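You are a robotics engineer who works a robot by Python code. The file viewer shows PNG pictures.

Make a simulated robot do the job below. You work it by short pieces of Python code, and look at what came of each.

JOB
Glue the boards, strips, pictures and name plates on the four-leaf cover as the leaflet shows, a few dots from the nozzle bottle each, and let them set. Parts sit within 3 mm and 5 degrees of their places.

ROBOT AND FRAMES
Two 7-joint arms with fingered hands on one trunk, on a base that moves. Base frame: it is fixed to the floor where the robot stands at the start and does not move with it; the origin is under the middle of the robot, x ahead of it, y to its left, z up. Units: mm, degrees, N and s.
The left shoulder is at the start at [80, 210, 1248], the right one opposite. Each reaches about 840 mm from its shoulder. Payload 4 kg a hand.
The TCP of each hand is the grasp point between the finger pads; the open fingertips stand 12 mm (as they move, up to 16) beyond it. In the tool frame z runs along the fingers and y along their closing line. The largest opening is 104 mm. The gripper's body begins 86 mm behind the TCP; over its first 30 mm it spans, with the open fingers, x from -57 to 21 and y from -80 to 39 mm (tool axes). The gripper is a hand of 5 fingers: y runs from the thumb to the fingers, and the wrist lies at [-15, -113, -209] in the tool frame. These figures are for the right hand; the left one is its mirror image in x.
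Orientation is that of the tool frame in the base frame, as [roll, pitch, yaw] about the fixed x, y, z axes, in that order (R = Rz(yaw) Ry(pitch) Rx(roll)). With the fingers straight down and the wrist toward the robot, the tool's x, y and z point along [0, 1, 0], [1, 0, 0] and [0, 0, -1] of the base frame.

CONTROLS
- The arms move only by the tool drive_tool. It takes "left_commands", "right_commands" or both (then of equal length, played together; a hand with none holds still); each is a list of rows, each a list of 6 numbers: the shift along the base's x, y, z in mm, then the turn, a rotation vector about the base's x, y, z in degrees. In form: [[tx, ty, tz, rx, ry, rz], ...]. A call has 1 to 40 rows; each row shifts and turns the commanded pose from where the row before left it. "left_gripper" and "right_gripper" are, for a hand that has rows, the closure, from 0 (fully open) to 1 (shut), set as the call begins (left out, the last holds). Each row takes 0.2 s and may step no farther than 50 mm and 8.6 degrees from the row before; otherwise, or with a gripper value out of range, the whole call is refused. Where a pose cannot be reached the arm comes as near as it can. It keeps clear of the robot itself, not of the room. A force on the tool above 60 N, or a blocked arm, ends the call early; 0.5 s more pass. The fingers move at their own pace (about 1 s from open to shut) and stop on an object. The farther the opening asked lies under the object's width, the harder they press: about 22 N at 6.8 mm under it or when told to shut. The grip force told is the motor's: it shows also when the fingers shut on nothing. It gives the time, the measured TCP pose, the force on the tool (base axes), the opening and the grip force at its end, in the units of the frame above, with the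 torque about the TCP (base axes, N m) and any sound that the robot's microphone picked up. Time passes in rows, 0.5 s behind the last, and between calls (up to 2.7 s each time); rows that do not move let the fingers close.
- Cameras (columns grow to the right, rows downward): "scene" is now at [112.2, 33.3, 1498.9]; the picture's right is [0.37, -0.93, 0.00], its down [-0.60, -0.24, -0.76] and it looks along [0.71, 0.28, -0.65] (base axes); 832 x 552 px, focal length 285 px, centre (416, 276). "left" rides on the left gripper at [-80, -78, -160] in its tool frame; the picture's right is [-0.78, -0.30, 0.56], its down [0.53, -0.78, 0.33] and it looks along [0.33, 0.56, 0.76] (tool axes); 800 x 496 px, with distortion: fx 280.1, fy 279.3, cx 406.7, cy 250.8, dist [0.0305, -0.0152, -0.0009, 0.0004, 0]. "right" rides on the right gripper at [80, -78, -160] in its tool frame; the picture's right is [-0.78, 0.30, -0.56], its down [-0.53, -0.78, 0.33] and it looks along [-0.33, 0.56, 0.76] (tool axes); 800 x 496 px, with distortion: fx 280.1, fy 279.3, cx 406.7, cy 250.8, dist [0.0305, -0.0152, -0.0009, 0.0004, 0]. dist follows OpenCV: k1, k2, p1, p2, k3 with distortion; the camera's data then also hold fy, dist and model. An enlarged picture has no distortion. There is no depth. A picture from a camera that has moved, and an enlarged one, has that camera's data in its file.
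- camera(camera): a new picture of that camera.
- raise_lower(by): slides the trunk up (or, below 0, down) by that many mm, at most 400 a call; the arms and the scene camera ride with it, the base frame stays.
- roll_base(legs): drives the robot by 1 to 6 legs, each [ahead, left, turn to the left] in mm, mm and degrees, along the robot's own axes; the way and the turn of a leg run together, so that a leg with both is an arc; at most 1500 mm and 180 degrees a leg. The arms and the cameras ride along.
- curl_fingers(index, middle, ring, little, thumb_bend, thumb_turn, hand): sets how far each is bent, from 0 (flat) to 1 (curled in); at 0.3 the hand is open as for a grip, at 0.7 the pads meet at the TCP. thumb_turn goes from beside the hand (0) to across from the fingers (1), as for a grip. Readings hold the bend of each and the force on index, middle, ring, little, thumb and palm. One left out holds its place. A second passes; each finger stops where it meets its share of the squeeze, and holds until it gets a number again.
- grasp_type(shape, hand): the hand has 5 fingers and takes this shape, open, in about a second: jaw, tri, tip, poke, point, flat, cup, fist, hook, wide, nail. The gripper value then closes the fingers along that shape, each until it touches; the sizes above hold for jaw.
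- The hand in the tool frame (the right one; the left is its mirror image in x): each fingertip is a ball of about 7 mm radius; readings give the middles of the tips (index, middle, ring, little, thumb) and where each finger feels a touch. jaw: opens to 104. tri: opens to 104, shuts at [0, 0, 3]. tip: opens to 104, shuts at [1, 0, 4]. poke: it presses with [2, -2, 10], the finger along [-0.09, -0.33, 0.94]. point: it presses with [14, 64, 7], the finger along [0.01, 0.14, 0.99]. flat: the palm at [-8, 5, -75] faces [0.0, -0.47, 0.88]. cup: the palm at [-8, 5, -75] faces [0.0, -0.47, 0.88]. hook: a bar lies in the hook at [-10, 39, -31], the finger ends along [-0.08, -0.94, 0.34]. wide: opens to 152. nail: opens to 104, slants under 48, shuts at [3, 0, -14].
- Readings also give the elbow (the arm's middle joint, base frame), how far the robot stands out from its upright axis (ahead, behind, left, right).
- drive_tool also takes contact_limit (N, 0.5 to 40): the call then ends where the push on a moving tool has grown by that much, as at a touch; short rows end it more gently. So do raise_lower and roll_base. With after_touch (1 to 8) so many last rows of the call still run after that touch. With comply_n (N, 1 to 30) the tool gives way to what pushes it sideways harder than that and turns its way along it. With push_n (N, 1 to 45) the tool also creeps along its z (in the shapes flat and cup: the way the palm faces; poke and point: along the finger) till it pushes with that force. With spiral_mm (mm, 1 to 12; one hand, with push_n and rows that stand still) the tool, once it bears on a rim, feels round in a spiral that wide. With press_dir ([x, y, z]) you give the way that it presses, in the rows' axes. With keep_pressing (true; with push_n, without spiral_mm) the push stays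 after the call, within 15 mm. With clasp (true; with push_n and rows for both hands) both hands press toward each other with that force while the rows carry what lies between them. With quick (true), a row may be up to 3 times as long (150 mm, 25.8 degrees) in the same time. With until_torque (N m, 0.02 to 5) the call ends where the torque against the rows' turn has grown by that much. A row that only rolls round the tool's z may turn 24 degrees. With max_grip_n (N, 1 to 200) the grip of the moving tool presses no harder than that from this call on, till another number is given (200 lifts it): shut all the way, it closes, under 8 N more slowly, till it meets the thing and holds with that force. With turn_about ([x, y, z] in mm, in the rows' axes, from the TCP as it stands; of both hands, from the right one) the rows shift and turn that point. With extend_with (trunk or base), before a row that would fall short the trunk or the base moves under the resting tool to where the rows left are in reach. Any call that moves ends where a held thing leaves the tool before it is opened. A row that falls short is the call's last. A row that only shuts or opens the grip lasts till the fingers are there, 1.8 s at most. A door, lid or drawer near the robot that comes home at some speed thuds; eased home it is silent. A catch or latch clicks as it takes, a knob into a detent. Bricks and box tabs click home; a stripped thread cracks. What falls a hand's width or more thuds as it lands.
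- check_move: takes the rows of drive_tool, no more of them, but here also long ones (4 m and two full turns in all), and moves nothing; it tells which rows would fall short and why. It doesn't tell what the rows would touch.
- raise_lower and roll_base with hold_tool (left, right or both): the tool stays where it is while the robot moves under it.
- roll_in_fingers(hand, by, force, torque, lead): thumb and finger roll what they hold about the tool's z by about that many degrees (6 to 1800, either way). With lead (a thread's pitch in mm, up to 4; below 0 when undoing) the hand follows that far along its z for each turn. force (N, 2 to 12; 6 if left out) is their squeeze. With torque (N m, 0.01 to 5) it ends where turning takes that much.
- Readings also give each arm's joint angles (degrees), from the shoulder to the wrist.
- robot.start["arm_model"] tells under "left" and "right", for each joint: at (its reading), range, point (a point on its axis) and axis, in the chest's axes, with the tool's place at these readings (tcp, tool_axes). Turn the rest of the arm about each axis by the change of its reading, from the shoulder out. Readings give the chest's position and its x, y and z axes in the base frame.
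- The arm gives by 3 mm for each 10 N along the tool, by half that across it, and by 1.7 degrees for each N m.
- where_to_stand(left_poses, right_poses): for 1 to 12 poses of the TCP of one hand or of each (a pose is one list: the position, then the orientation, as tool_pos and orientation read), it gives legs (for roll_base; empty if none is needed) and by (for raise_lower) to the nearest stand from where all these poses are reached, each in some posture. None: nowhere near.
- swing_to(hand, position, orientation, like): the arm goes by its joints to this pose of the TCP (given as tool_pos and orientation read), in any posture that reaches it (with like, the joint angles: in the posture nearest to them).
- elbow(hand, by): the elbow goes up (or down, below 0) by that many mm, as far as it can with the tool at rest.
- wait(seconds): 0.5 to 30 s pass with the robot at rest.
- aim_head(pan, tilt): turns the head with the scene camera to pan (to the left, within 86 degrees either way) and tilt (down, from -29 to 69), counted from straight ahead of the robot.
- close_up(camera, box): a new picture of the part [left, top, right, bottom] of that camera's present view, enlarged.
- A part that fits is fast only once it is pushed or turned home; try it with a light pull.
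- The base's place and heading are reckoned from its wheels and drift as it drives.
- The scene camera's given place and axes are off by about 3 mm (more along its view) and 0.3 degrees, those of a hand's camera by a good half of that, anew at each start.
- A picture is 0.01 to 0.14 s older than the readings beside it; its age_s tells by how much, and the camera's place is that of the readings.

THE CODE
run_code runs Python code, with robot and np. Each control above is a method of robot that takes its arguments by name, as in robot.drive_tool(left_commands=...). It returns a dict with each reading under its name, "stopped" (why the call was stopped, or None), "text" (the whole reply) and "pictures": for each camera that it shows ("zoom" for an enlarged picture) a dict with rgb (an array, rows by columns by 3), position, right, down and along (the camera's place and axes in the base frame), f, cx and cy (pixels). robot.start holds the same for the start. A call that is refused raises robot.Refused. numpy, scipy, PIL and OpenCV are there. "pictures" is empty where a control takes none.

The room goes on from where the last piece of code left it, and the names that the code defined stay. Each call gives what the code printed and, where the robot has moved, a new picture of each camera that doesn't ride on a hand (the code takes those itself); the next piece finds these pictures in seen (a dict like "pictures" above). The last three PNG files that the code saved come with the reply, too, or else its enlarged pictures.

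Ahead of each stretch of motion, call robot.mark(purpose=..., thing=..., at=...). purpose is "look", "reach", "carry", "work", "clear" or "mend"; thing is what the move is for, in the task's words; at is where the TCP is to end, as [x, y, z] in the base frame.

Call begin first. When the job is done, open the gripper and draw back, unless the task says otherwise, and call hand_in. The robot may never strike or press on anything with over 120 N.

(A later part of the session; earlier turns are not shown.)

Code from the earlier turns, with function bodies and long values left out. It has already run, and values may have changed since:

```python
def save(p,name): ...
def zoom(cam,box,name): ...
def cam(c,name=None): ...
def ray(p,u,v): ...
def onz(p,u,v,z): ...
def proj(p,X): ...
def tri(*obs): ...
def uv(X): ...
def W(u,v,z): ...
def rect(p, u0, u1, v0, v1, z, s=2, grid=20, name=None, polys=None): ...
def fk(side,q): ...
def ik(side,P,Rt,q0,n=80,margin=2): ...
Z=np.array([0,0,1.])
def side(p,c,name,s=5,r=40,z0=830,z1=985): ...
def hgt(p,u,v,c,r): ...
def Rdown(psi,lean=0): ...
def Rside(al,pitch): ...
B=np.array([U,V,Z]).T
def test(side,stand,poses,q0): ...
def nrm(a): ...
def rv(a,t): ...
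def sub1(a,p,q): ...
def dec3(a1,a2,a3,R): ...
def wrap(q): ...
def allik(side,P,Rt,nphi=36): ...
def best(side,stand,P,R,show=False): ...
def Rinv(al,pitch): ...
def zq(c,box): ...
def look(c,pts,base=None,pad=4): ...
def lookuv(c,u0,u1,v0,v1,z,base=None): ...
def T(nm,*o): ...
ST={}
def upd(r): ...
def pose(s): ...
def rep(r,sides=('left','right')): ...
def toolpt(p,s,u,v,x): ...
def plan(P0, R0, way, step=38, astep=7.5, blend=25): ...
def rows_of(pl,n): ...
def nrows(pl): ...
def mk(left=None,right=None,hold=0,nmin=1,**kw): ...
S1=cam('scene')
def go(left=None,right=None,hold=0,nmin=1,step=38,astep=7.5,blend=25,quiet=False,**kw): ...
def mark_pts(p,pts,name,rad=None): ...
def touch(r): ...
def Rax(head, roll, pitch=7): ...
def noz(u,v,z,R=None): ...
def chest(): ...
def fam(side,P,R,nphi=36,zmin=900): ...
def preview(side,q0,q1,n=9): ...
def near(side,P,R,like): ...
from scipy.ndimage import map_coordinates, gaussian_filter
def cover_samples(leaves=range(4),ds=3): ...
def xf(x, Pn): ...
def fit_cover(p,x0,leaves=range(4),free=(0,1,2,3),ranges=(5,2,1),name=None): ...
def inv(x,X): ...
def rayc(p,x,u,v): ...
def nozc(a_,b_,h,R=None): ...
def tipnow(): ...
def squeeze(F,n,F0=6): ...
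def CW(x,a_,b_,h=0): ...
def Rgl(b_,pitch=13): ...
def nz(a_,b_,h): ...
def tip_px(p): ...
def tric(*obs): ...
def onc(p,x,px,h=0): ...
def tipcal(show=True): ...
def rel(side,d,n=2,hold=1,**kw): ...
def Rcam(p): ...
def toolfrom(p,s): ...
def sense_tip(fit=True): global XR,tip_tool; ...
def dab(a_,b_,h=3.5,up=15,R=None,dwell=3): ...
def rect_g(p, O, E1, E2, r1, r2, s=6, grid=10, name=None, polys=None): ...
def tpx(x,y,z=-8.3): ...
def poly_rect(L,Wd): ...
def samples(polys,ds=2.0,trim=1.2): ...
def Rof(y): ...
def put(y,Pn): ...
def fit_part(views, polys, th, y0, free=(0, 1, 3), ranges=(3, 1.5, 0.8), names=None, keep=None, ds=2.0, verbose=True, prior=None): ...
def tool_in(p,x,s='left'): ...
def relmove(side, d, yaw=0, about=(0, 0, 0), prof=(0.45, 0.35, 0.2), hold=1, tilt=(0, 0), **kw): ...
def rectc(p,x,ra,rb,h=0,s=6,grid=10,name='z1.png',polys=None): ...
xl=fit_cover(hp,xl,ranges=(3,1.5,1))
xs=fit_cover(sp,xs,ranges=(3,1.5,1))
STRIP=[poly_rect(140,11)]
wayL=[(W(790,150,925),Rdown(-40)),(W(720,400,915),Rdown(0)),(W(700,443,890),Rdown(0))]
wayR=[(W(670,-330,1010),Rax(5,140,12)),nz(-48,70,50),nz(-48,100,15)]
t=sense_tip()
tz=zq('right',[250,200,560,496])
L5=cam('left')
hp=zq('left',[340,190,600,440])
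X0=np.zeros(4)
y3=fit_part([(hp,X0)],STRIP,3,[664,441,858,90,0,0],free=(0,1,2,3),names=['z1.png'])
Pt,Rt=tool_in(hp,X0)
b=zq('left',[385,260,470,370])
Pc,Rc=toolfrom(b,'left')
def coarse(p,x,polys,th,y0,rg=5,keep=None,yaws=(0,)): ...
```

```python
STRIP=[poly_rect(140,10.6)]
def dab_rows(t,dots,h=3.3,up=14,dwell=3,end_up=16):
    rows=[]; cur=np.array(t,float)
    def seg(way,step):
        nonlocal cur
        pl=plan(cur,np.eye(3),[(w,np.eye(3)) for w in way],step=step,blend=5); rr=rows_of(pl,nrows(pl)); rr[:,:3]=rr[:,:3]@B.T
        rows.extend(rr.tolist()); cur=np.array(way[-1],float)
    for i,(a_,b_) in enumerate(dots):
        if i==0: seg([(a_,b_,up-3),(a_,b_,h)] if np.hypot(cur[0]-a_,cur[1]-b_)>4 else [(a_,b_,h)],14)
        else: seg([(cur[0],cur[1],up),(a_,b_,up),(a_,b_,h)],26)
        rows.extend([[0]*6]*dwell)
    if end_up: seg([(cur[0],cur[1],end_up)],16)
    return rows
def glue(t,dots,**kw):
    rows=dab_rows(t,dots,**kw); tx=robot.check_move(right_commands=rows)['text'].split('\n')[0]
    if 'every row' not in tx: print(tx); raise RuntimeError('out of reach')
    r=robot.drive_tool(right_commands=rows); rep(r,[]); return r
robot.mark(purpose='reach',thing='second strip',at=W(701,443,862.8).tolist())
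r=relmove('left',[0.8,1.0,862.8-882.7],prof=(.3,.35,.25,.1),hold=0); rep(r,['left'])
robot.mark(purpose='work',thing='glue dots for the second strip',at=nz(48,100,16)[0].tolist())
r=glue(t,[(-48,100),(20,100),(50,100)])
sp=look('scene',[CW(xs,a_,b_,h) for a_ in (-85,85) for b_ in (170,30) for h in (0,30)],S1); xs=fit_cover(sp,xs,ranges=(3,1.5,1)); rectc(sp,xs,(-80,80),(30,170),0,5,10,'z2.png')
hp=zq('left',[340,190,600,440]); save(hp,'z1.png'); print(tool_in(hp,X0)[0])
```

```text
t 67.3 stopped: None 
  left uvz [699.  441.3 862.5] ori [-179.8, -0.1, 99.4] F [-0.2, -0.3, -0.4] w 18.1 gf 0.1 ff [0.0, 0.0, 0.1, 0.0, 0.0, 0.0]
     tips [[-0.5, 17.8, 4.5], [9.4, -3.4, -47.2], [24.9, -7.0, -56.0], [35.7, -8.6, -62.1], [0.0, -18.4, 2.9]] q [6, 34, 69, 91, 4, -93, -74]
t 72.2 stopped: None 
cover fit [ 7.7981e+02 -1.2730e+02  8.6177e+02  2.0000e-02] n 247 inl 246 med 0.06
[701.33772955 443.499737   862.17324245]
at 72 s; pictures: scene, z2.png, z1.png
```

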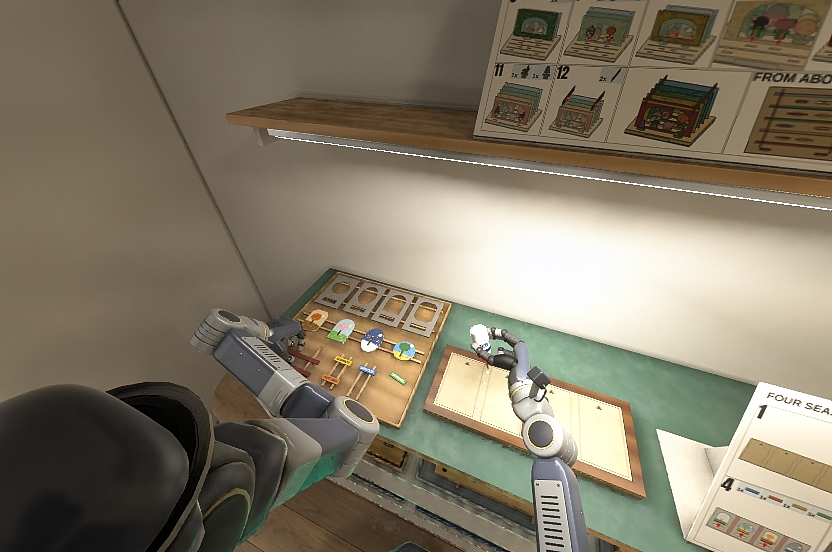

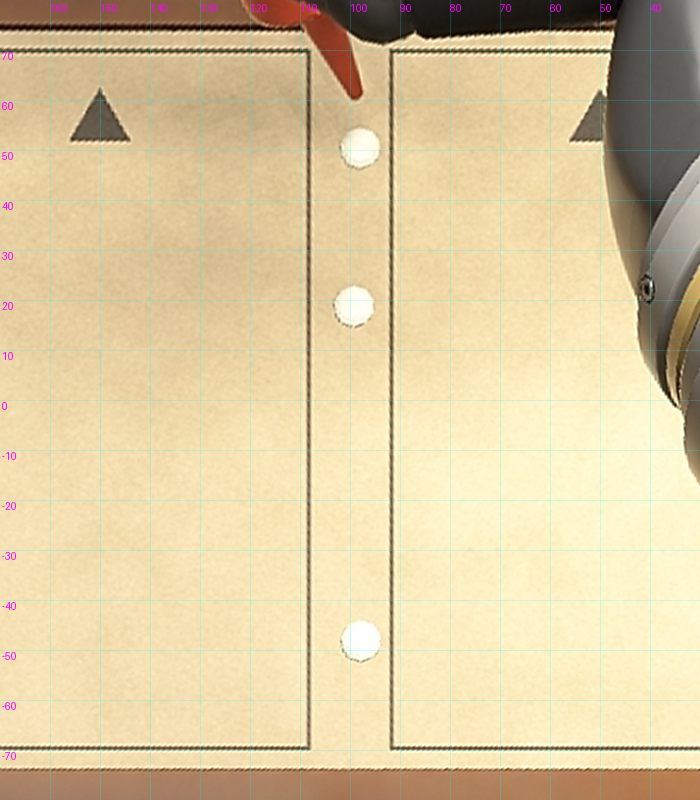

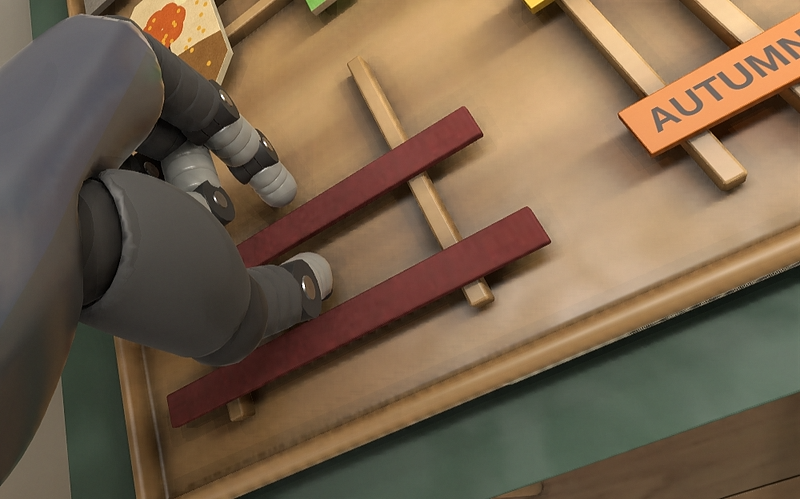

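```python
robot.mark(purpose='carry',thing='second strip to the left gap',at=W(782,-33,872).tolist())
r=robot.drive_tool(left_commands=[[0]*6]*3,left_gripper=1.0,max_grip_n=4); rep(r,['left']); touch(r)
r=relmove('left',[0,0,22],prof=(.2,.4,.4),hold=0); rep(r,['left']); touch(r)
hp=zq('left',[340,190,600,440]); save(hp,'z1.png')
def park(vt,u=640): return (W(u,min(vt-260,-340),1005),Rside(25,13))
t=tipnow()
wayR=[nz(t[0]-10,t[1]-20,45),(W(690,-250,1000),Rside(40,13)),park(-30)]
wayL=[(W(760,330,925),Rdown(-15)),(W(782,60,915),Rdown(-75)),(W(782,-33,886),Rdown(-90))]
c=mk(left=wayL,right=wayR); print(len(c['left_commands']),robot.check_move(**c)['text'].split('\n')[0])
```

```text
t 73.7 stopped: None 
  left uvz [699.  441.6 862.9] ori [-179.8, -0.1, 99.4] F [-0.1, -0.3, 0.7] w 3.6 gf 3.8 ff [5.3, 0.0, 0.0, 0.1, 5.4, 0.0]
     tips [[-0.9, 10.9, 4.8], [9.1, -2.9, -52.8], [25.0, -6.6, -60.6], [36.2, -8.3, -67.1], [0.2, -10.8, 3.0]] q [6, 34, 69, 91, 4, -93, -74]
['left_touch: [[-0.8, 5.5, 4.5], -, -, -, [-0.5, -4.5, 5.4]]', 'right_touch: [[7.5, 15.2, 5.6], [-9.2, 16.3, 4.0], -, -, [0.2, -20.3, 4.0]]']
STOP stopped in row 3 (left hand): the held thing left the tool; the commanded pose is now the measured one
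t 74.9 stopped: stopped in row 3 (left hand): the held thing left the tool; the commanded pose is now the measured one 
  left uvz [699.9 442.9 877.6] ori [-179.8, -0.1, 99.4] F [0.3, 0.1, -1.0] w 0.1 gf 4.1 ff [0.0, 0.0, 0.1, 0.0, 0.1, 0.1]
     tips [[-1.9, 5.3, 4.7], [8.7, -3.9, -46.6], [25.4, -7.2, -55.2], [36.3, -7.9, -61.8], [0.2, -4.8, 2.7]] q [7, 35, 68, 92, 3, -96, -73]
['right_touch: [[8.1, 16.0, 5.8], [-8.9, 15.5, 4.3], -, -, [-0.4, -21.4, 3.7]]']
16 every row is in reach
at 75 s; pictures: scene, z1.png
```

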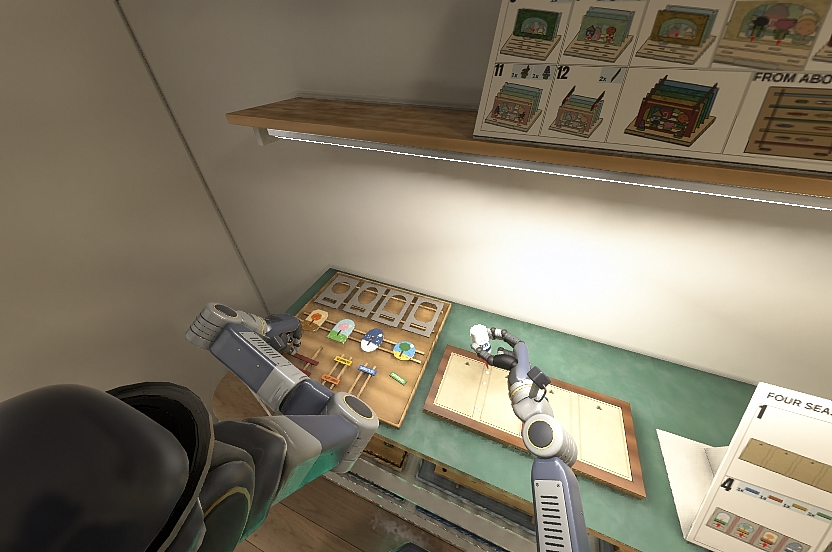

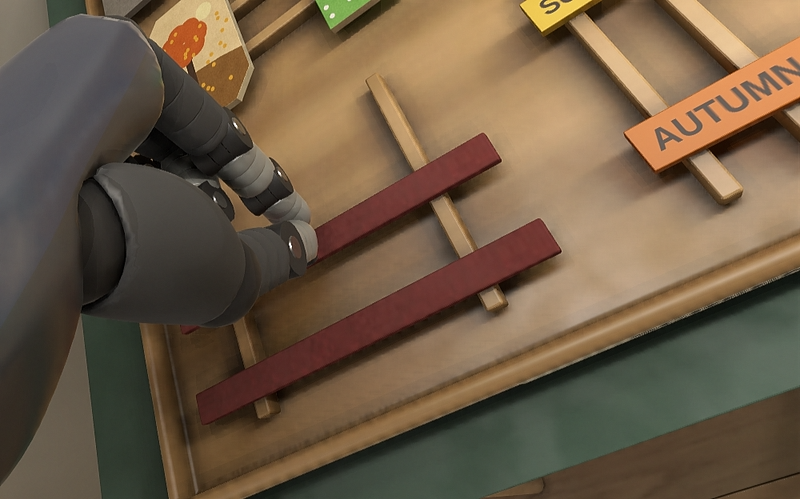

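```python
def Rlean(psi,lean=4):
    R=Rdown(psi); return rv(R[:,0],np.radians(-lean))@R
print((B.T@Rlean(0)).round(2))
kp=lambda P:(P[:,0]<-15)|(P[:,0]>68)
y2=coarse(hp,X0,STRIP,3,[700.8,443,858,90,0,0],keep=kp,yaws=(-2,0,2)); y2=fit_part([(hp,X0)],STRIP,3,y2,free=(0,1,3),keep=lambda P:P[:,0]<-15,ranges=(1.5,.8),names=['z2.png'])
Pt,Rt=tool_in(hp,X0); print(Pt.round(1))
robot.mark(purpose='mend',thing='second strip, deeper pinch',at=W(y2[0],y2[1],860.5).tolist())
r=relmove('left',[y2[0]-0.3-Pt[0],y2[1]+0.3-Pt[1],0],tilt=(0,-4),prof=(.5,.5),hold=0,left_gripper=0.81)
r=relmove('left',[0,0,862.5-Pt[2]],prof=(.4,.4,.2),hold=0)
r=robot.drive_tool(left_commands=[[0,0,-1,0,0,0]]*5,contact_limit=1.0); rep(r,['left']); touch(r)
hp=zq('left',[340,190,600,440]); save(hp,'z1.png'); print(tool_in(hp,X0)[0])
```

```text
[[ 0.    1.    0.07]
 [ 1.   -0.   -0.  ]
 [-0.    0.07 -1.  ]]
part fit [698.62, 443.92, 858.0, 87.92, 0.0, 0.0] n 45 inl 29 med 0.13
[700.7 443.9 877.7]
t 78.3 stopped: stopped in row 5 (left hand): the force on the tool changed by as much as was asked; the commanded pose now lies on the row's line, as far along as the tool got 
  left uvz [697.7 441.7 860.1] ori [176.5, -0.1, 99.5] F [-0.5, -0.5, 0.6] w 19.4 gf 0.1 ff [0.0, 0.0, 0.0, 0.0, 0.0, 0.0]
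     tips [[0.0, 16.8, 3.1], [9.4, -2.7, -48.3], [24.8, -7.2, -55.4], [36.3, -7.9, -61.8], [0.4, -18.1, 2.7]] q [5, 32, 72, 92, 10, -92, -76]
['right_touch: [[8.3, 15.7, 5.3], [-8.9, 16.1, 3.5], -, -, [-0.3, -21.6, 3.8]]']
[699.12040842 443.01473222 859.95655235]
at 78 s; pictures: scene, z2.png, z1.png
```

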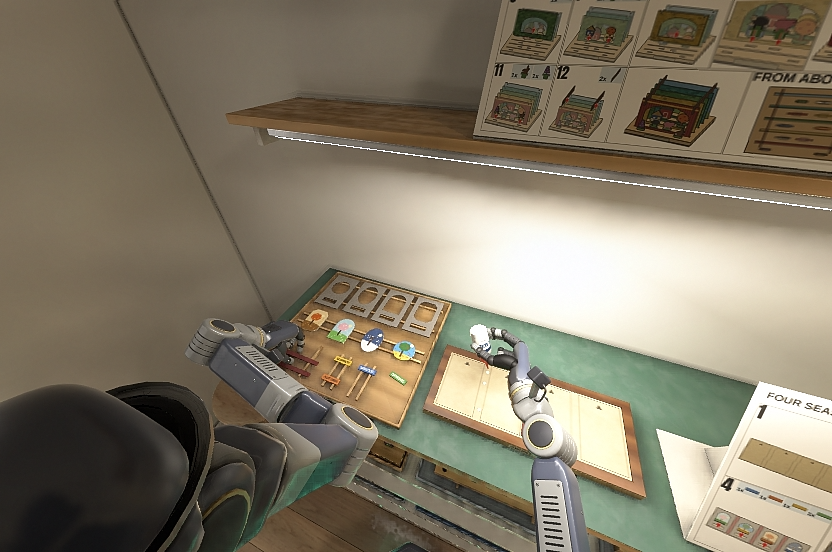

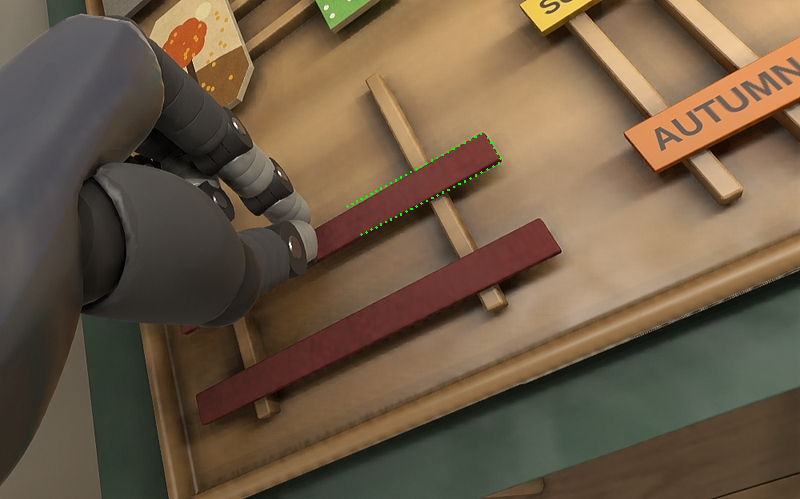

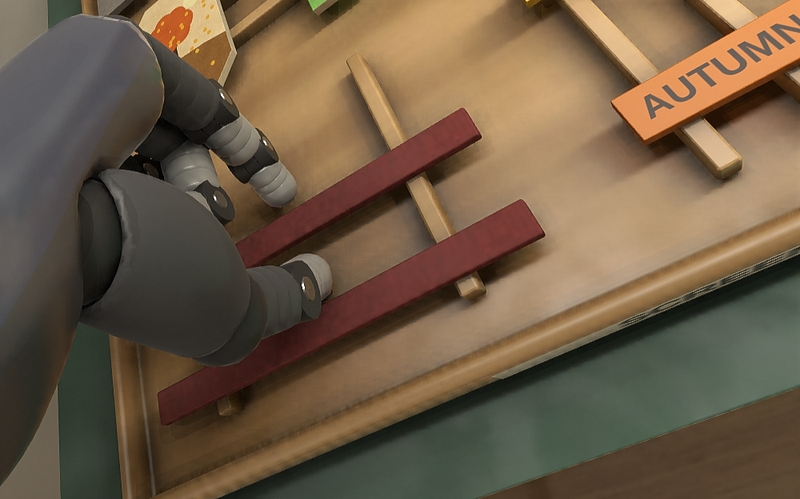

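```python
r=robot.drive_tool(left_commands=[[0]*6]*3,left_gripper=1.0,max_grip_n=3); rep(r,['left']); touch(r)
robot.mark(purpose='carry',thing='second strip to the left gap',at=W(782,-33,872).tolist())
r=relmove('left',[0,0,16],prof=(.25,.4,.35),hold=1); rep(r,['left']); touch(r)
hp=zq('left',[340,190,600,440]); save(hp,'z1.png')
```

```text
t 79.7 stopped: None 
  left uvz [697.7 441.8 860.2] ori [176.4, -0.1, 99.4] F [0.2, 0.8, 0.4] w 6.3 gf 3.0 ff [3.8, 0.1, 0.0, 0.1, 3.8, 0.1]
     tips [[-0.6, 11.3, 3.5], [9.1, -2.3, -51.8], [25.2, -5.4, -60.6], [36.4, -8.0, -65.1], [0.0, -10.5, 3.2]] q [5, 32, 72, 92, 10, -92, -76]
['left_touch: [[-1.3, 6.3, 3.8], -, -, -, [-0.2, -5.0, 3.5]]', 'right_touch: [[8.2, 15.1, 5.0], [-9.0, 15.2, 4.1], -, -, [-0.1, -20.9, 4.4]]']
t 80.7 stopped: None 
  left uvz [697.5 441.1 875.4] ori [176.4, -0.2, 99.4] F [-0.3, -1.2, 1.0] w 6.3 gf 2.7 ff [3.7, 0.1, 0.1, 0.0, 3.6, 0.0]
     tips [[-0.6, 11.3, 3.5], [8.3, -3.1, -53.3], [25.1, -5.5, -60.6], [36.9, -6.2, -66.6], [0.0, -10.5, 3.2]] q [6, 33, 70, 93, 8, -94, -75]
['left_touch: [[-1.0, 5.9, 3.8], -, -, -, [0.7, -4.8, 3.8]]', 'right_touch: [[7.5, 16.5, 5.0], [-9.0, 15.8, 3.3], -, -, [0.1, -20.9, 4.3]]']
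at 81 s; pictures: scene, z1.png
```

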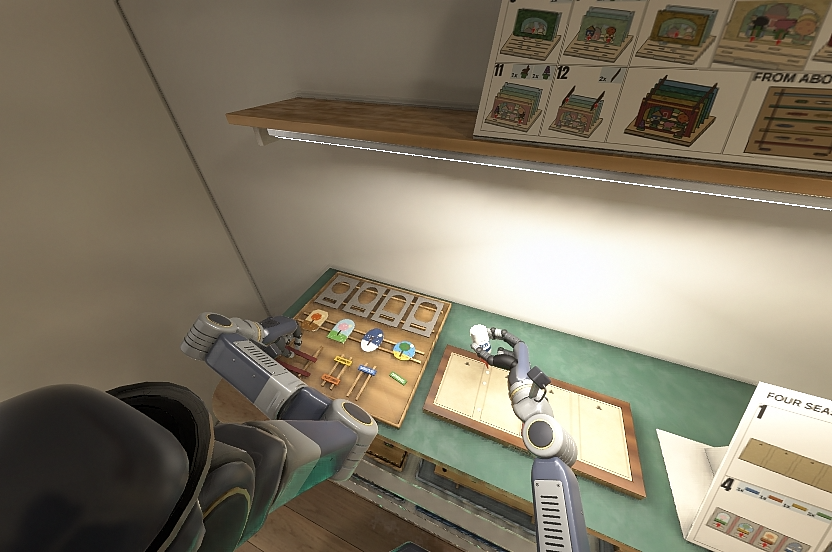

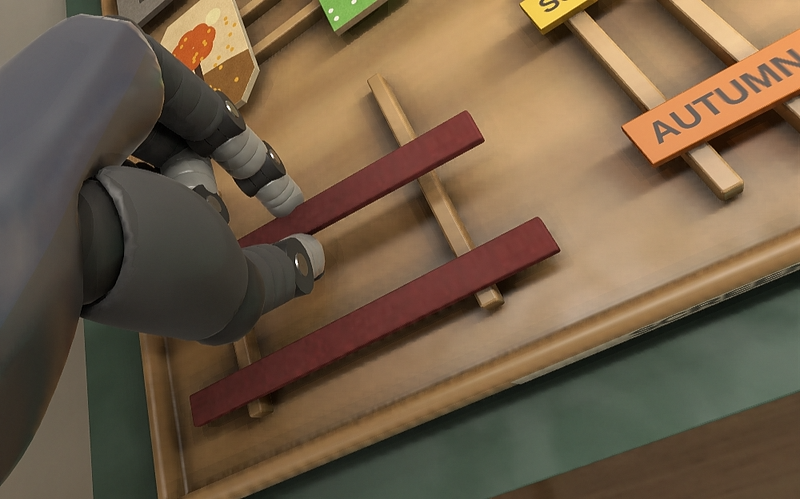

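```python
wayL=[(W(750,330,925),Rlean(-15,2)),(W(782,60,915),Rlean(-75,1)),(W(782.5,-29.8,881),Rlean(-90,1))]
c=mk(left=wayL,right=wayR); tx=robot.check_move(**c)['text'].split('\n')[0]; print(tx); assert 'every row' in tx
r=go(left=wayL,right=wayR,hold=2); touch(r)
def views(a0,a1,b0,b1,h0=0,h1=15,wide=60):
    global xl,xs,L5
    L5=cam('left')
    hp=look('left',[CW(xl,a_,b_,0) for a_ in (-75,75) for b_ in (max(b0-wide,-195),min(b1+wide,195))],L5); xl=fit_cover(hp,xl,ranges=(3,1.5,1))
    hp2=look('left',[CW(xl,a_,b_,h) for a_ in (a0,a1) for b_ in (b0,b1) for h in (h0,h1)],L5)
    sp=look('scene',[CW(xs,a_,b_,h) for a_ in (-80,80) for b_ in (b0-45,b1+45) for h in (0,h1)],S1); xs=fit_cover(sp,xs,ranges=(2,1.5,1))
    Pt,Rt=tool_in(hp,xl); print('TCP',Pt.round(1),'yaw',np.degrees(np.arctan2(Rt[1,1],Rt[0,1])).round(1)); return hp2,sp,Pt,Rt
hp2,sp,Pt,Rt=views(-78,30,88,112,0,25)
c0=Pt+Rt@[0,0.4,2]
y=fit_part([(hp2,xl),(sp,xs)],STRIP,3,[*c0,0,0,0],free=(0,1,2,3,5),names=['z1.png','z2.png'],keep=lambda P:(P[:,0]<-10))
```

```text
every row is in reach
t 85.4 stopped: None 
  left uvz [783.1 -28.3 881.2] ori [178.7, 0.0, 9.3] F [-0.6, 0.2, -0.1] w 4.5 gf 3.0 ff [3.8, 0.1, 0.0, 0.1, 3.8, 0.0]
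     tips [[-0.6, 11.3, 3.5], [8.3, -3.1, -53.3], [25.1, -5.5, -60.6], [36.9, -6.2, -66.6], [-1.1, -11.1, 4.1]] q [-37, 38, 42, 74, 14, -103, -86]
  right uvz [ 639.7 -339.7 1004. ] ori [179.9, -76.9, 34.5] F [0.6, 0.8, -1.0] w 29.1 gf 6.1 ff [3.5, 2.6, 0.1, 0.0, 6.0, 0.0]
     tips [[9.3, 19.1, 4.3], [-8.9, 20.7, 4.5], [-25.6, -3.7, -65.0], [-36.2, -6.0, -70.9], [0.1, -26.5, 3.1]] q [-1, -57, 22, 129, -15, 6, 115]
['left_touch: [[-0.9, 5.5, 3.7], -, -, -, [-1.1, -5.1, 4.0]]', 'right_touch: [[8.2, 15.6, 4.8], [-8.6, 16.8, 4.3], -, -, [-0.2, -21.0, 4.4]]']
cover fit [ 7.8330e+02 -1.2851e+02  8.6262e+02  9.0000e-02] n 120 inl 119 med 0.01
cover fit [ 7.7960e+02 -1.2737e+02  8.6212e+02  1.0000e-02] n 278 inl 274 med 0.09
TCP [  0.8 100.2  19.1] yaw -90.2
part fit [0.13, 100.47, 16.49, 0.98, 0.0, 1.6] n 129 inl 114 med 0.09
at 85 s; pictures: scene, z1.png, z2.png
```

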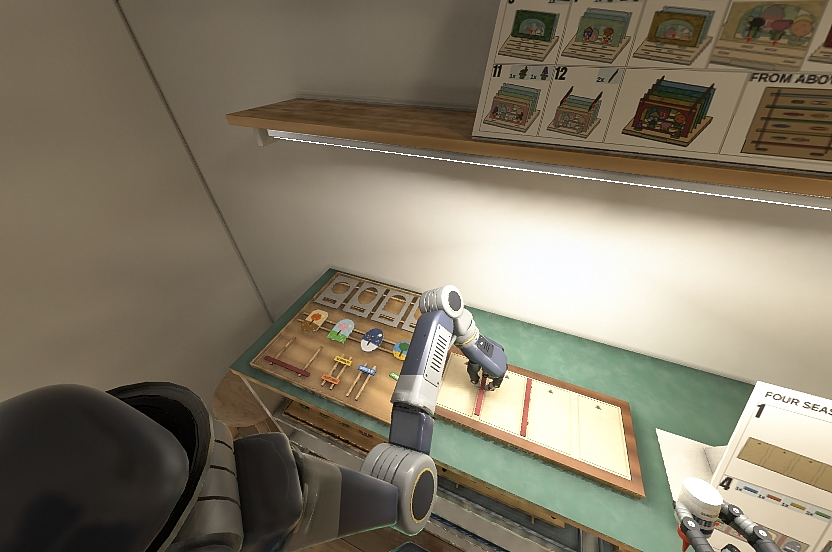

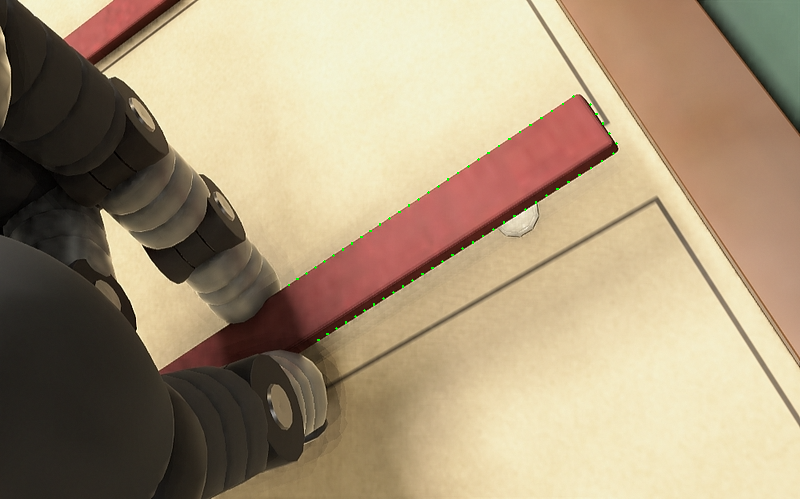

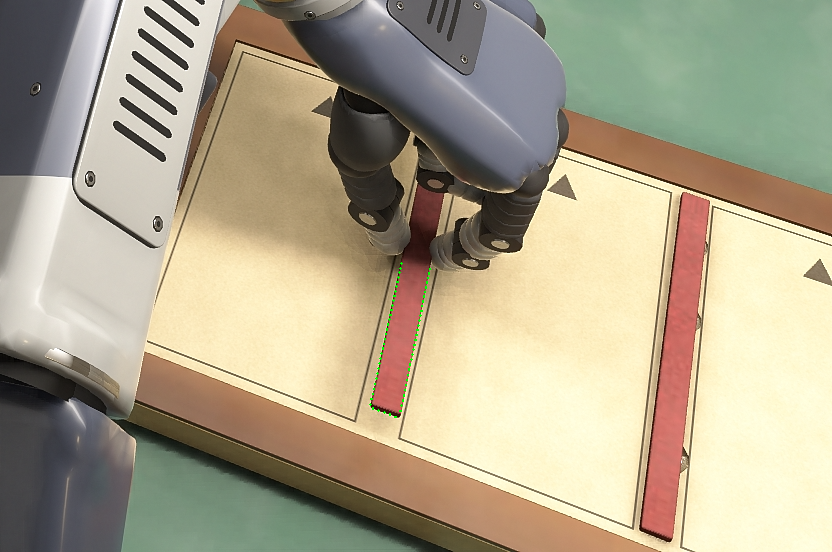

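```python
r=relmove('left',[-0.1,-0.5,-7.8],yaw=-1.0,prof=(.45,.35,.2),hold=1); rep(r,['left']); touch(r)
r=robot.drive_tool(left_commands=[[0]*6]*2,left_gripper=0.81); rep(r,['left'])
hp2,sp,Pt,Rt=views(-78,30,88,112,0,10)
y=fit_part([(hp2,xl),(sp,xs)],STRIP,3,[0,100,3.3,0,0,0],free=(0,1,2,3),names=['z1.png','z2.png'],keep=lambda P:(P[:,0]<-10),ranges=(2,1.2,.8))
```

```text
t 86.5 stopped: None 
  left uvz [782.6 -29.3 874.1] ori [178.9, 0.0, 8.3] F [0.1, -0.8, 1.4] w 3.7 gf 3.4 ff [4.6, 0.0, 0.0, 0.0, 4.6, 0.1]
     tips [[-0.5, 12.6, 5.4], [8.3, -3.1, -53.3], [25.1, -5.5, -60.6], [36.9, -6.2, -66.6], [-0.4, -10.0, 2.8]] q [-36, 38, 42, 73, 14, -103, -87]
['left_touch: [[-0.7, 7.9, 5.8], -, -, -, [-1.0, -6.0, 7.4]]', 'right_touch: [[7.8, 16.7, 5.1], [-9.4, 16.7, 3.8], -, -, [0.1, -20.5, 4.3]]']
t 88.2 stopped: None 
  left uvz [782.2 -29.2 874.1] ori [178.9, 0.1, 8.3] F [0.2, 0.3, 1.0] w 23.0 gf 0.1 ff [0.0, 0.1, 0.1, 0.0, 0.8, 0.0]
     tips [[1.2, 16.8, 4.0], [7.8, -2.7, -48.6], [24.3, -6.9, -55.5], [35.7, -9.0, -61.9], [0.4, -20.1, 3.3]] q [-36, 38, 42, 73, 14, -103, -87]
cover fit [ 7.8254e+02 -1.2895e+02  8.6084e+02 -1.0000e-02] n 123 inl 121 med 0.05
cover fit [ 7.7974e+02 -1.2729e+02  8.6204e+02  1.0000e-02] n 258 inl 256 med 0.07
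TCP [-0.  99.7 11.7] yaw -91.2
part fit [0.02, 100.05, 4.01, -1.16, 0.0, 0.0] n 125 inl 94 med 0.13
at 88 s; pictures: scene, z1.png, z2.png
```

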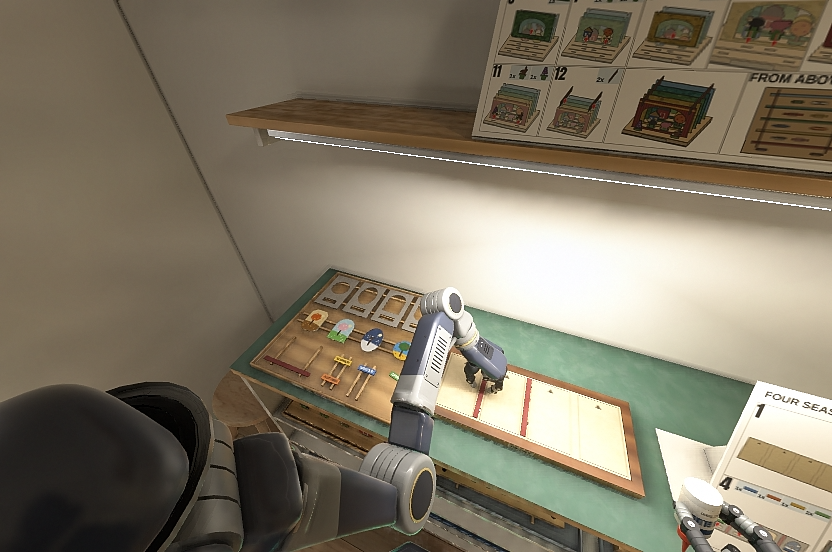

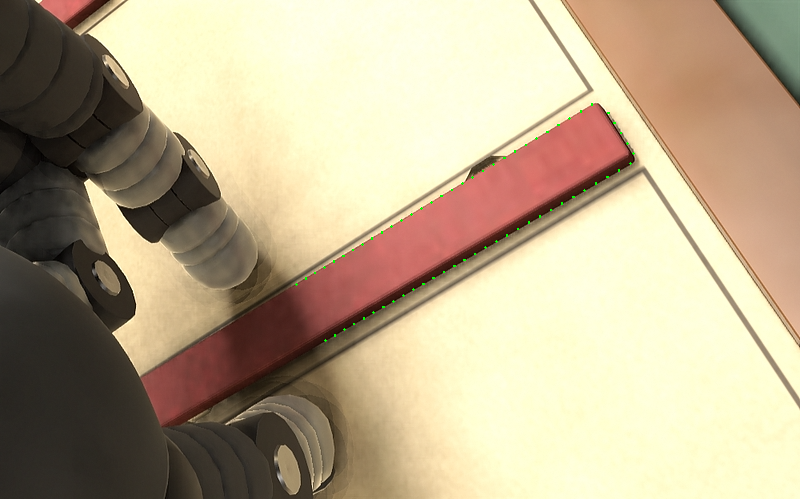

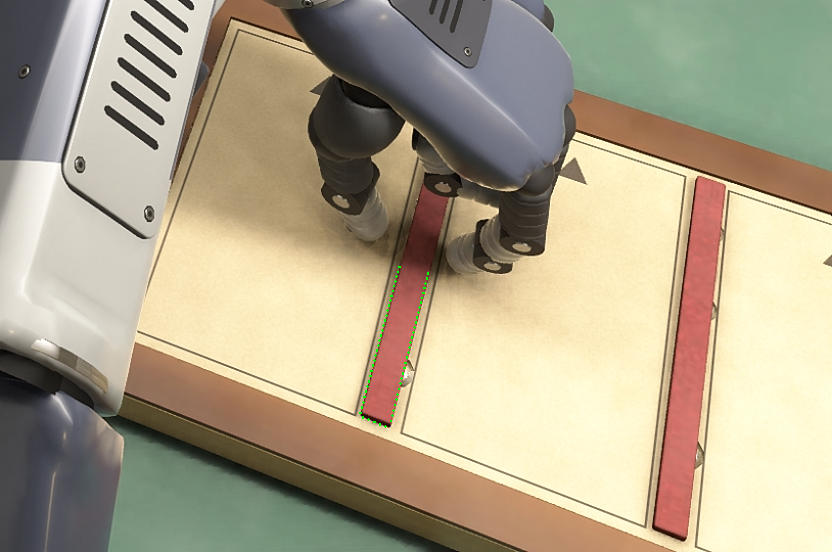

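```python
def relpath(side,way,step=20,blend=4,hold=0,**kw):
    pl=plan(np.zeros(3),np.eye(3),[(np.array(w,float),np.eye(3)) for w in way],step=step,blend=blend); rr=rows_of(pl,nrows(pl)); rr[:,:3]=rr[:,:3]@B.T
    r=robot.drive_tool(**{side+'_commands':rr.tolist()+[[0]*6]*hold},**kw); upd(r)
    if r['stopped']: print('STOP',r['stopped'])
    return r
def press(F=3,n=4):
    r=robot.drive_tool(left_commands=[[0]*6]*n,push_n=F); upd(r); print('press',uv(pose('left')[0]),r['left_wrist_force'],r['left_finger forces'],r['stopped'],'t',r['clock']); return r
robot.mark(purpose='work',thing='second strip, press onto the glue',at=(pose('left')[0]+B@[0,17,3]).tolist())
relpath('left',[(0,0,8),(0,17.1,8),(0,17.1,3.5)],step=12); press()
robot.mark(purpose='reach',thing='third strip; bottle to the right gap',at=W(666,443,860).tolist())
P,R=pose('left')
wayL=[(P+[0,0,30],R),(W(780,150,925),Rlean(-50,1)),(W(690,410,915),Rlean(0,1)),(W(666,443,884),Rlean(0,1))]
wayR=[nz(-60,-110,50),nz(-48,-98.5,15)]
c=mk(left=wayL,right=wayR); tx=robot.check_move(**c)['text'].split('\n')[0]; print(tx); assert 'every row' in tx
r=go(left=wayL,right=wayR,left_gripper=0.84,hold=2)
t=sense_tip()
hp=zq('left',[340,190,600,440]); save(hp,'z1.png'); rect(hp,625,690,365,520,857.7,8,5,'z2.png'); print(tool_in(hp,X0)[0])
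```

```text
press [782.3 -13.1 877.5] [0.2, 0.5, 3.7] [3.5, 0.0, 0.0, 0.1, 0.1, 0.1] None t 90.6
every row is in reach
t 95.1 stopped: None 
  left uvz [665.9 444.3 883. ] ori [179.0, 0.2, 99.4] F [-0.6, -0.3, -0.5] w 18.4 gf 0.1 ff [0.0, 0.1, 0.0, 0.0, 0.1, 0.0]
     tips [[-0.2, 14.6, 4.1], [7.8, -2.7, -48.6], [24.3, -6.9, -55.5], [35.7, -9.0, -61.9], [0.4, -15.8, 2.8]] q [10, 31, 68, 96, 8, -100, -75]
  right uvz [ 754.3 -206.   958.8] ori [-179.6, -77.2, 59.6] F [-0.7, 0.2, -0.9] w 29.3 gf 6.4 ff [3.3, 2.7, 0.0, 0.1, 5.9, 0.0]
     tips [[8.8, 19.9, 4.7], [-9.2, 19.5, 4.7], [-25.6, -3.7, -65.0], [-36.2, -6.0, -70.9], [0.1, -26.5, 3.1]] q [-47, -35, 35, 112, -13, -3, 115]
cover fit [ 7.8314e+02 -1.3032e+02  8.6415e+02  1.3000e-01] n 76 inl 75 med 0.06
tip [-50.6 -96.9  16.4] tool [-81.8  -2.8 -11. ] XR [ 784.2 -129.5  865. ]
[667.08908803 445.0217883  882.02118907]
at 95 s; pictures: scene, z1.png, z2.png
```

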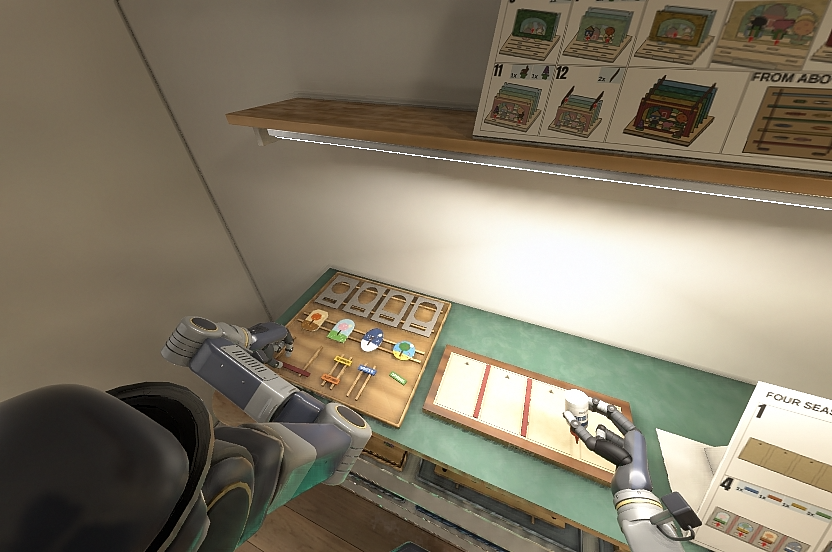

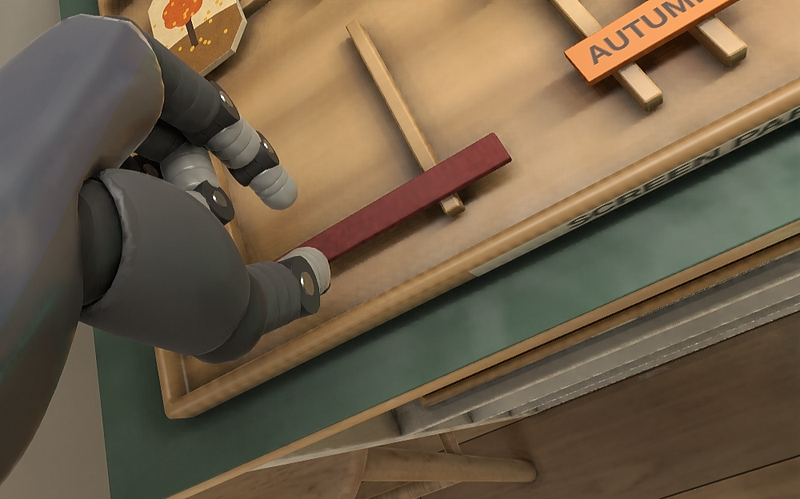

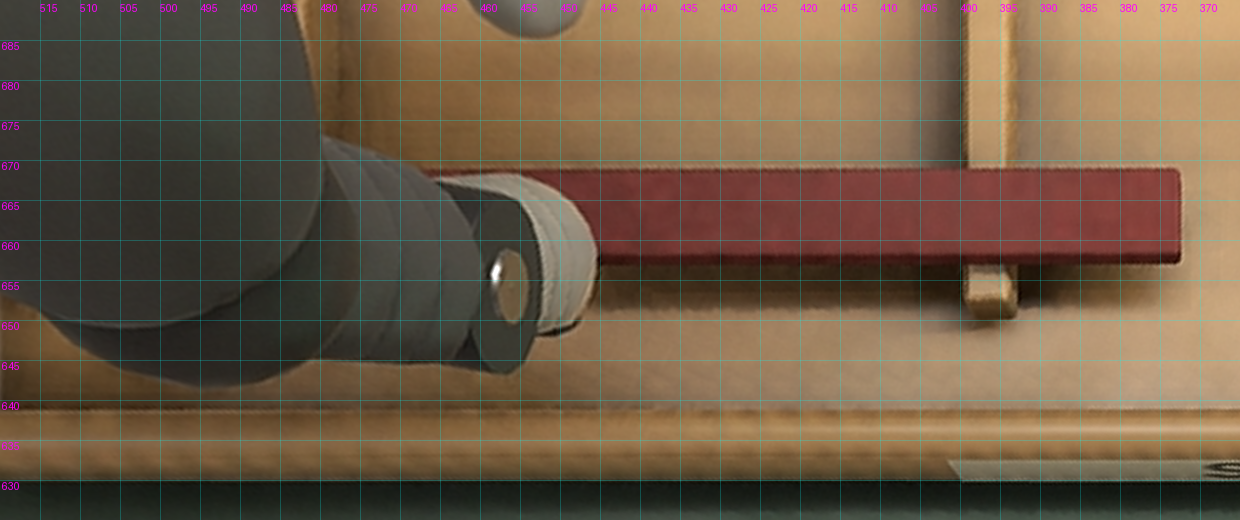

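```python
def feel(n=4,lim=1.0):
    r=robot.drive_tool(left_commands=[[0,0,-1,0,0,0]]*n,contact_limit=lim); upd(r); print('feel',uv(pose('left')[0]),r['left_wrist_force'],r['left_finger forces'],(r['stopped'] or 'no touch')[:20],'t',r['clock']); return r
def dots_view(b0,b1,name='z2.png',h=0):
    global xs
    sp=look('scene',[CW(xs,a_,b_,hh) for a_ in (-85,85) for b_ in (b0,b1) for hh in (0,10)],S1); xs=fit_cover(sp,xs,ranges=(2,1.5,1)); rectc(sp,xs,(-80,80),(b0,b1),h,5,10,name); return sp
relpath('left',[(-2.4,-2.5,-8),(-2.4,-2.5,862.6-882.0)],step=12); feel(4)
robot.mark(purpose='work',thing='glue dots for the third strip',at=nz(50,-100,16)[0].tolist())
r=glue(t,[(-48,-98.6),(20,-98.6),(50,-98.6)])
dots_view(-170,-30)
hp=zq('left',[340,190,600,440]); save(hp,'z1.png'); print(tool_in(hp,X0)[0])
```

```text
feel [664.2 442.3 858.4] [1.1, -0.2, 0.6] [0.0, 0.1, 0.0, 0.0, 1.3, 0.1] stopped in row 4 (le t 97.7
t 102.8 stopped: None 
cover fit [ 7.7999e+02 -1.2748e+02  8.6139e+02  3.0000e-02] n 293 inl 292 med 0.09
[664.8650333  441.55329214 859.1510302 ]
at 103 s; pictures: scene, z2.png, z1.png
```

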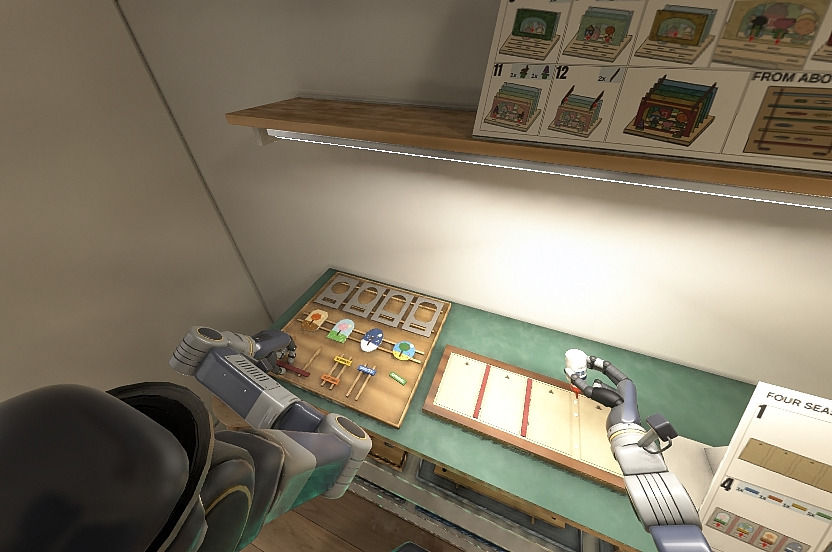

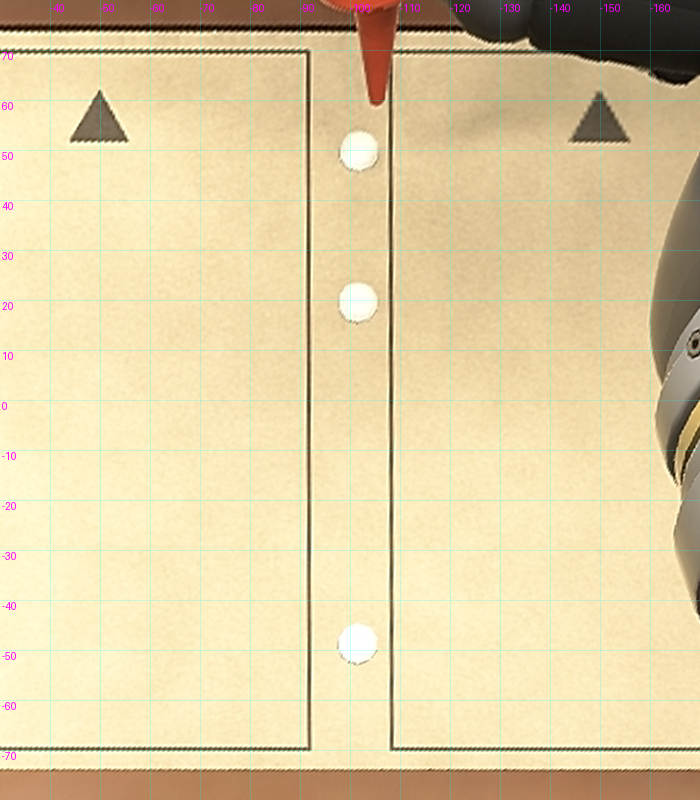

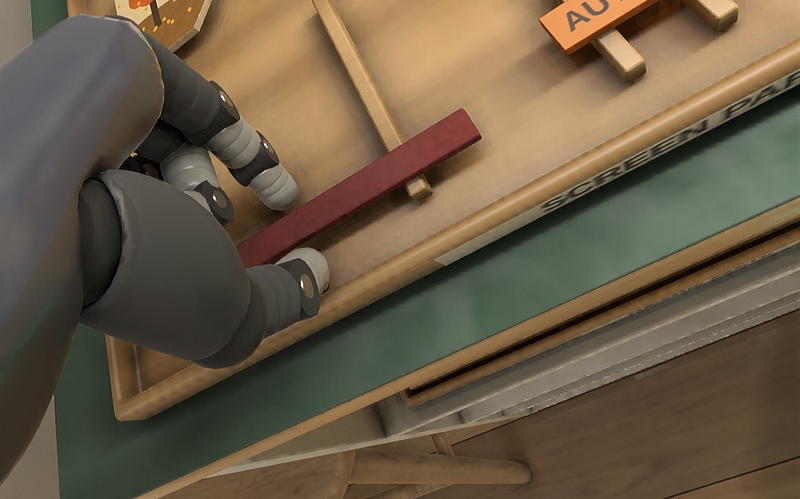

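```python
robot.mark(purpose='carry',thing='third strip to the right gap',at=W(783,-230,874).tolist())
r=robot.drive_tool(left_commands=[[0,0,.4,0,0,0]]+[[0]*6]*2,left_gripper=1.0,max_grip_n=3); rep(r,['left']); touch(r)
P,R=pose('left'); t=tipnow()
wayR=[nz(t[0]-10,t[1]-15,45),(W(660,-340,1000),Rside(32,13)),(W(620,-520,1005),Rside(15,13))]
wayL=[(P+[0,0,35],R),(W(740,330,930),Rlean(-10,1)),(W(783,-120,915),Rlean(-75,1)),(W(783,-230,881),Rlean(-90,1))]
c=mk(left=wayL,right=wayR); tx=robot.check_move(**c)['text'].split('\n')[0]; print(len(c['left_commands']),tx); assert 'every row' in tx
assert r['left_finger forces'][0]>2
r=go(left=wayL,right=wayR,hold=2); touch(r)
hp2,sp,Pt,Rt=views(-78,30,-112,-88,0,25)
c0=Pt+Rt@[0,0.4,2]
y=fit_part([(hp2,xl),(sp,xs)],STRIP,3,[*c0,0,0,0],free=(0,1,2,3,5),names=['z1.png','z2.png'],keep=lambda P:(P[:,0]<-10))
```

```text
t 104.2 stopped: None 
  left uvz [663.5 441.5 859.9] ori [179.0, 0.3, 99.3] F [0.0, 0.7, 0.2] w 6.1 gf 3.1 ff [3.2, 0.0, 0.0, 0.1, 3.3, 0.0]
     tips [[-0.7, 10.8, 3.4], [7.5, -2.9, -51.9], [24.7, -7.1, -59.9], [36.1, -8.0, -64.4], [-0.4, -11.0, 2.7]] q [8, 28, 70, 95, 11, -96, -76]
['left_touch: [[-0.9, 6.2, 4.3], -, -, -, [-0.3, -4.3, 2.5]]', 'right_touch: [[9.1, 16.2, 4.9], [-8.9, 15.6, 4.0], -, -, [0.1, -21.5, 3.7]]']
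21 every row is in reach
t 109.6 stopped: None 
  left uvz [ 782.8 -229.4  881.4] ori [179.0, -0.2, 9.6] F [0.9, -0.3, -0.4] w 6.4 gf 2.7 ff [3.2, 0.1, 0.0, 0.1, 3.2, 0.1]
     tips [[-0.7, 10.8, 3.4], [7.4, -3.2, -52.9], [24.3, -6.4, -60.5], [36.9, -6.6, -65.6], [-0.8, -10.7, 2.1]] q [-49, 51, 35, 50, 9, -80, -69]
  right uvz [ 619.8 -519.  1004.3] ori [179.6, -77.0, 24.8] F [-0.2, 1.2, -1.2] w 30.6 gf 5.8 ff [3.1, 3.3, 0.1, 0.1, 6.3, 0.0]
     tips [[8.8, 19.9, 4.7], [-9.2, 19.5, 4.7], [-25.6, -3.7, -65.0], [-36.2, -6.0, -70.9], [-0.3, -27.1, 3.4]] q [-21, -60, 54, 113, -2, 8, 129]
['left_touch: [[-1.5, 6.1, 3.5], -, -, -, [-1.4, -5.4, 3.9]]', 'right_touch: [[8.5, 15.7, 5.0], [-9.3, 15.7, 3.2], -, -, [-0.8, -20.7, 3.7]]']
cover fit [ 7.8307e+02 -1.2892e+02  8.6154e+02  1.0000e-01] n 137 inl 137 med 0.06
cover fit [ 7.8004e+02 -1.2751e+02  8.6106e+02  6.0000e-02] n 185 inl 184 med 0.08
TCP [   0.4 -100.5   20.5] yaw -90.0
part fit [0.14, -99.04, 20.16, 0.63, 0.0, -0.66] n 128 inl 124 med 0.1
at 110 s; pictures: scene, z1.png, z2.png
```

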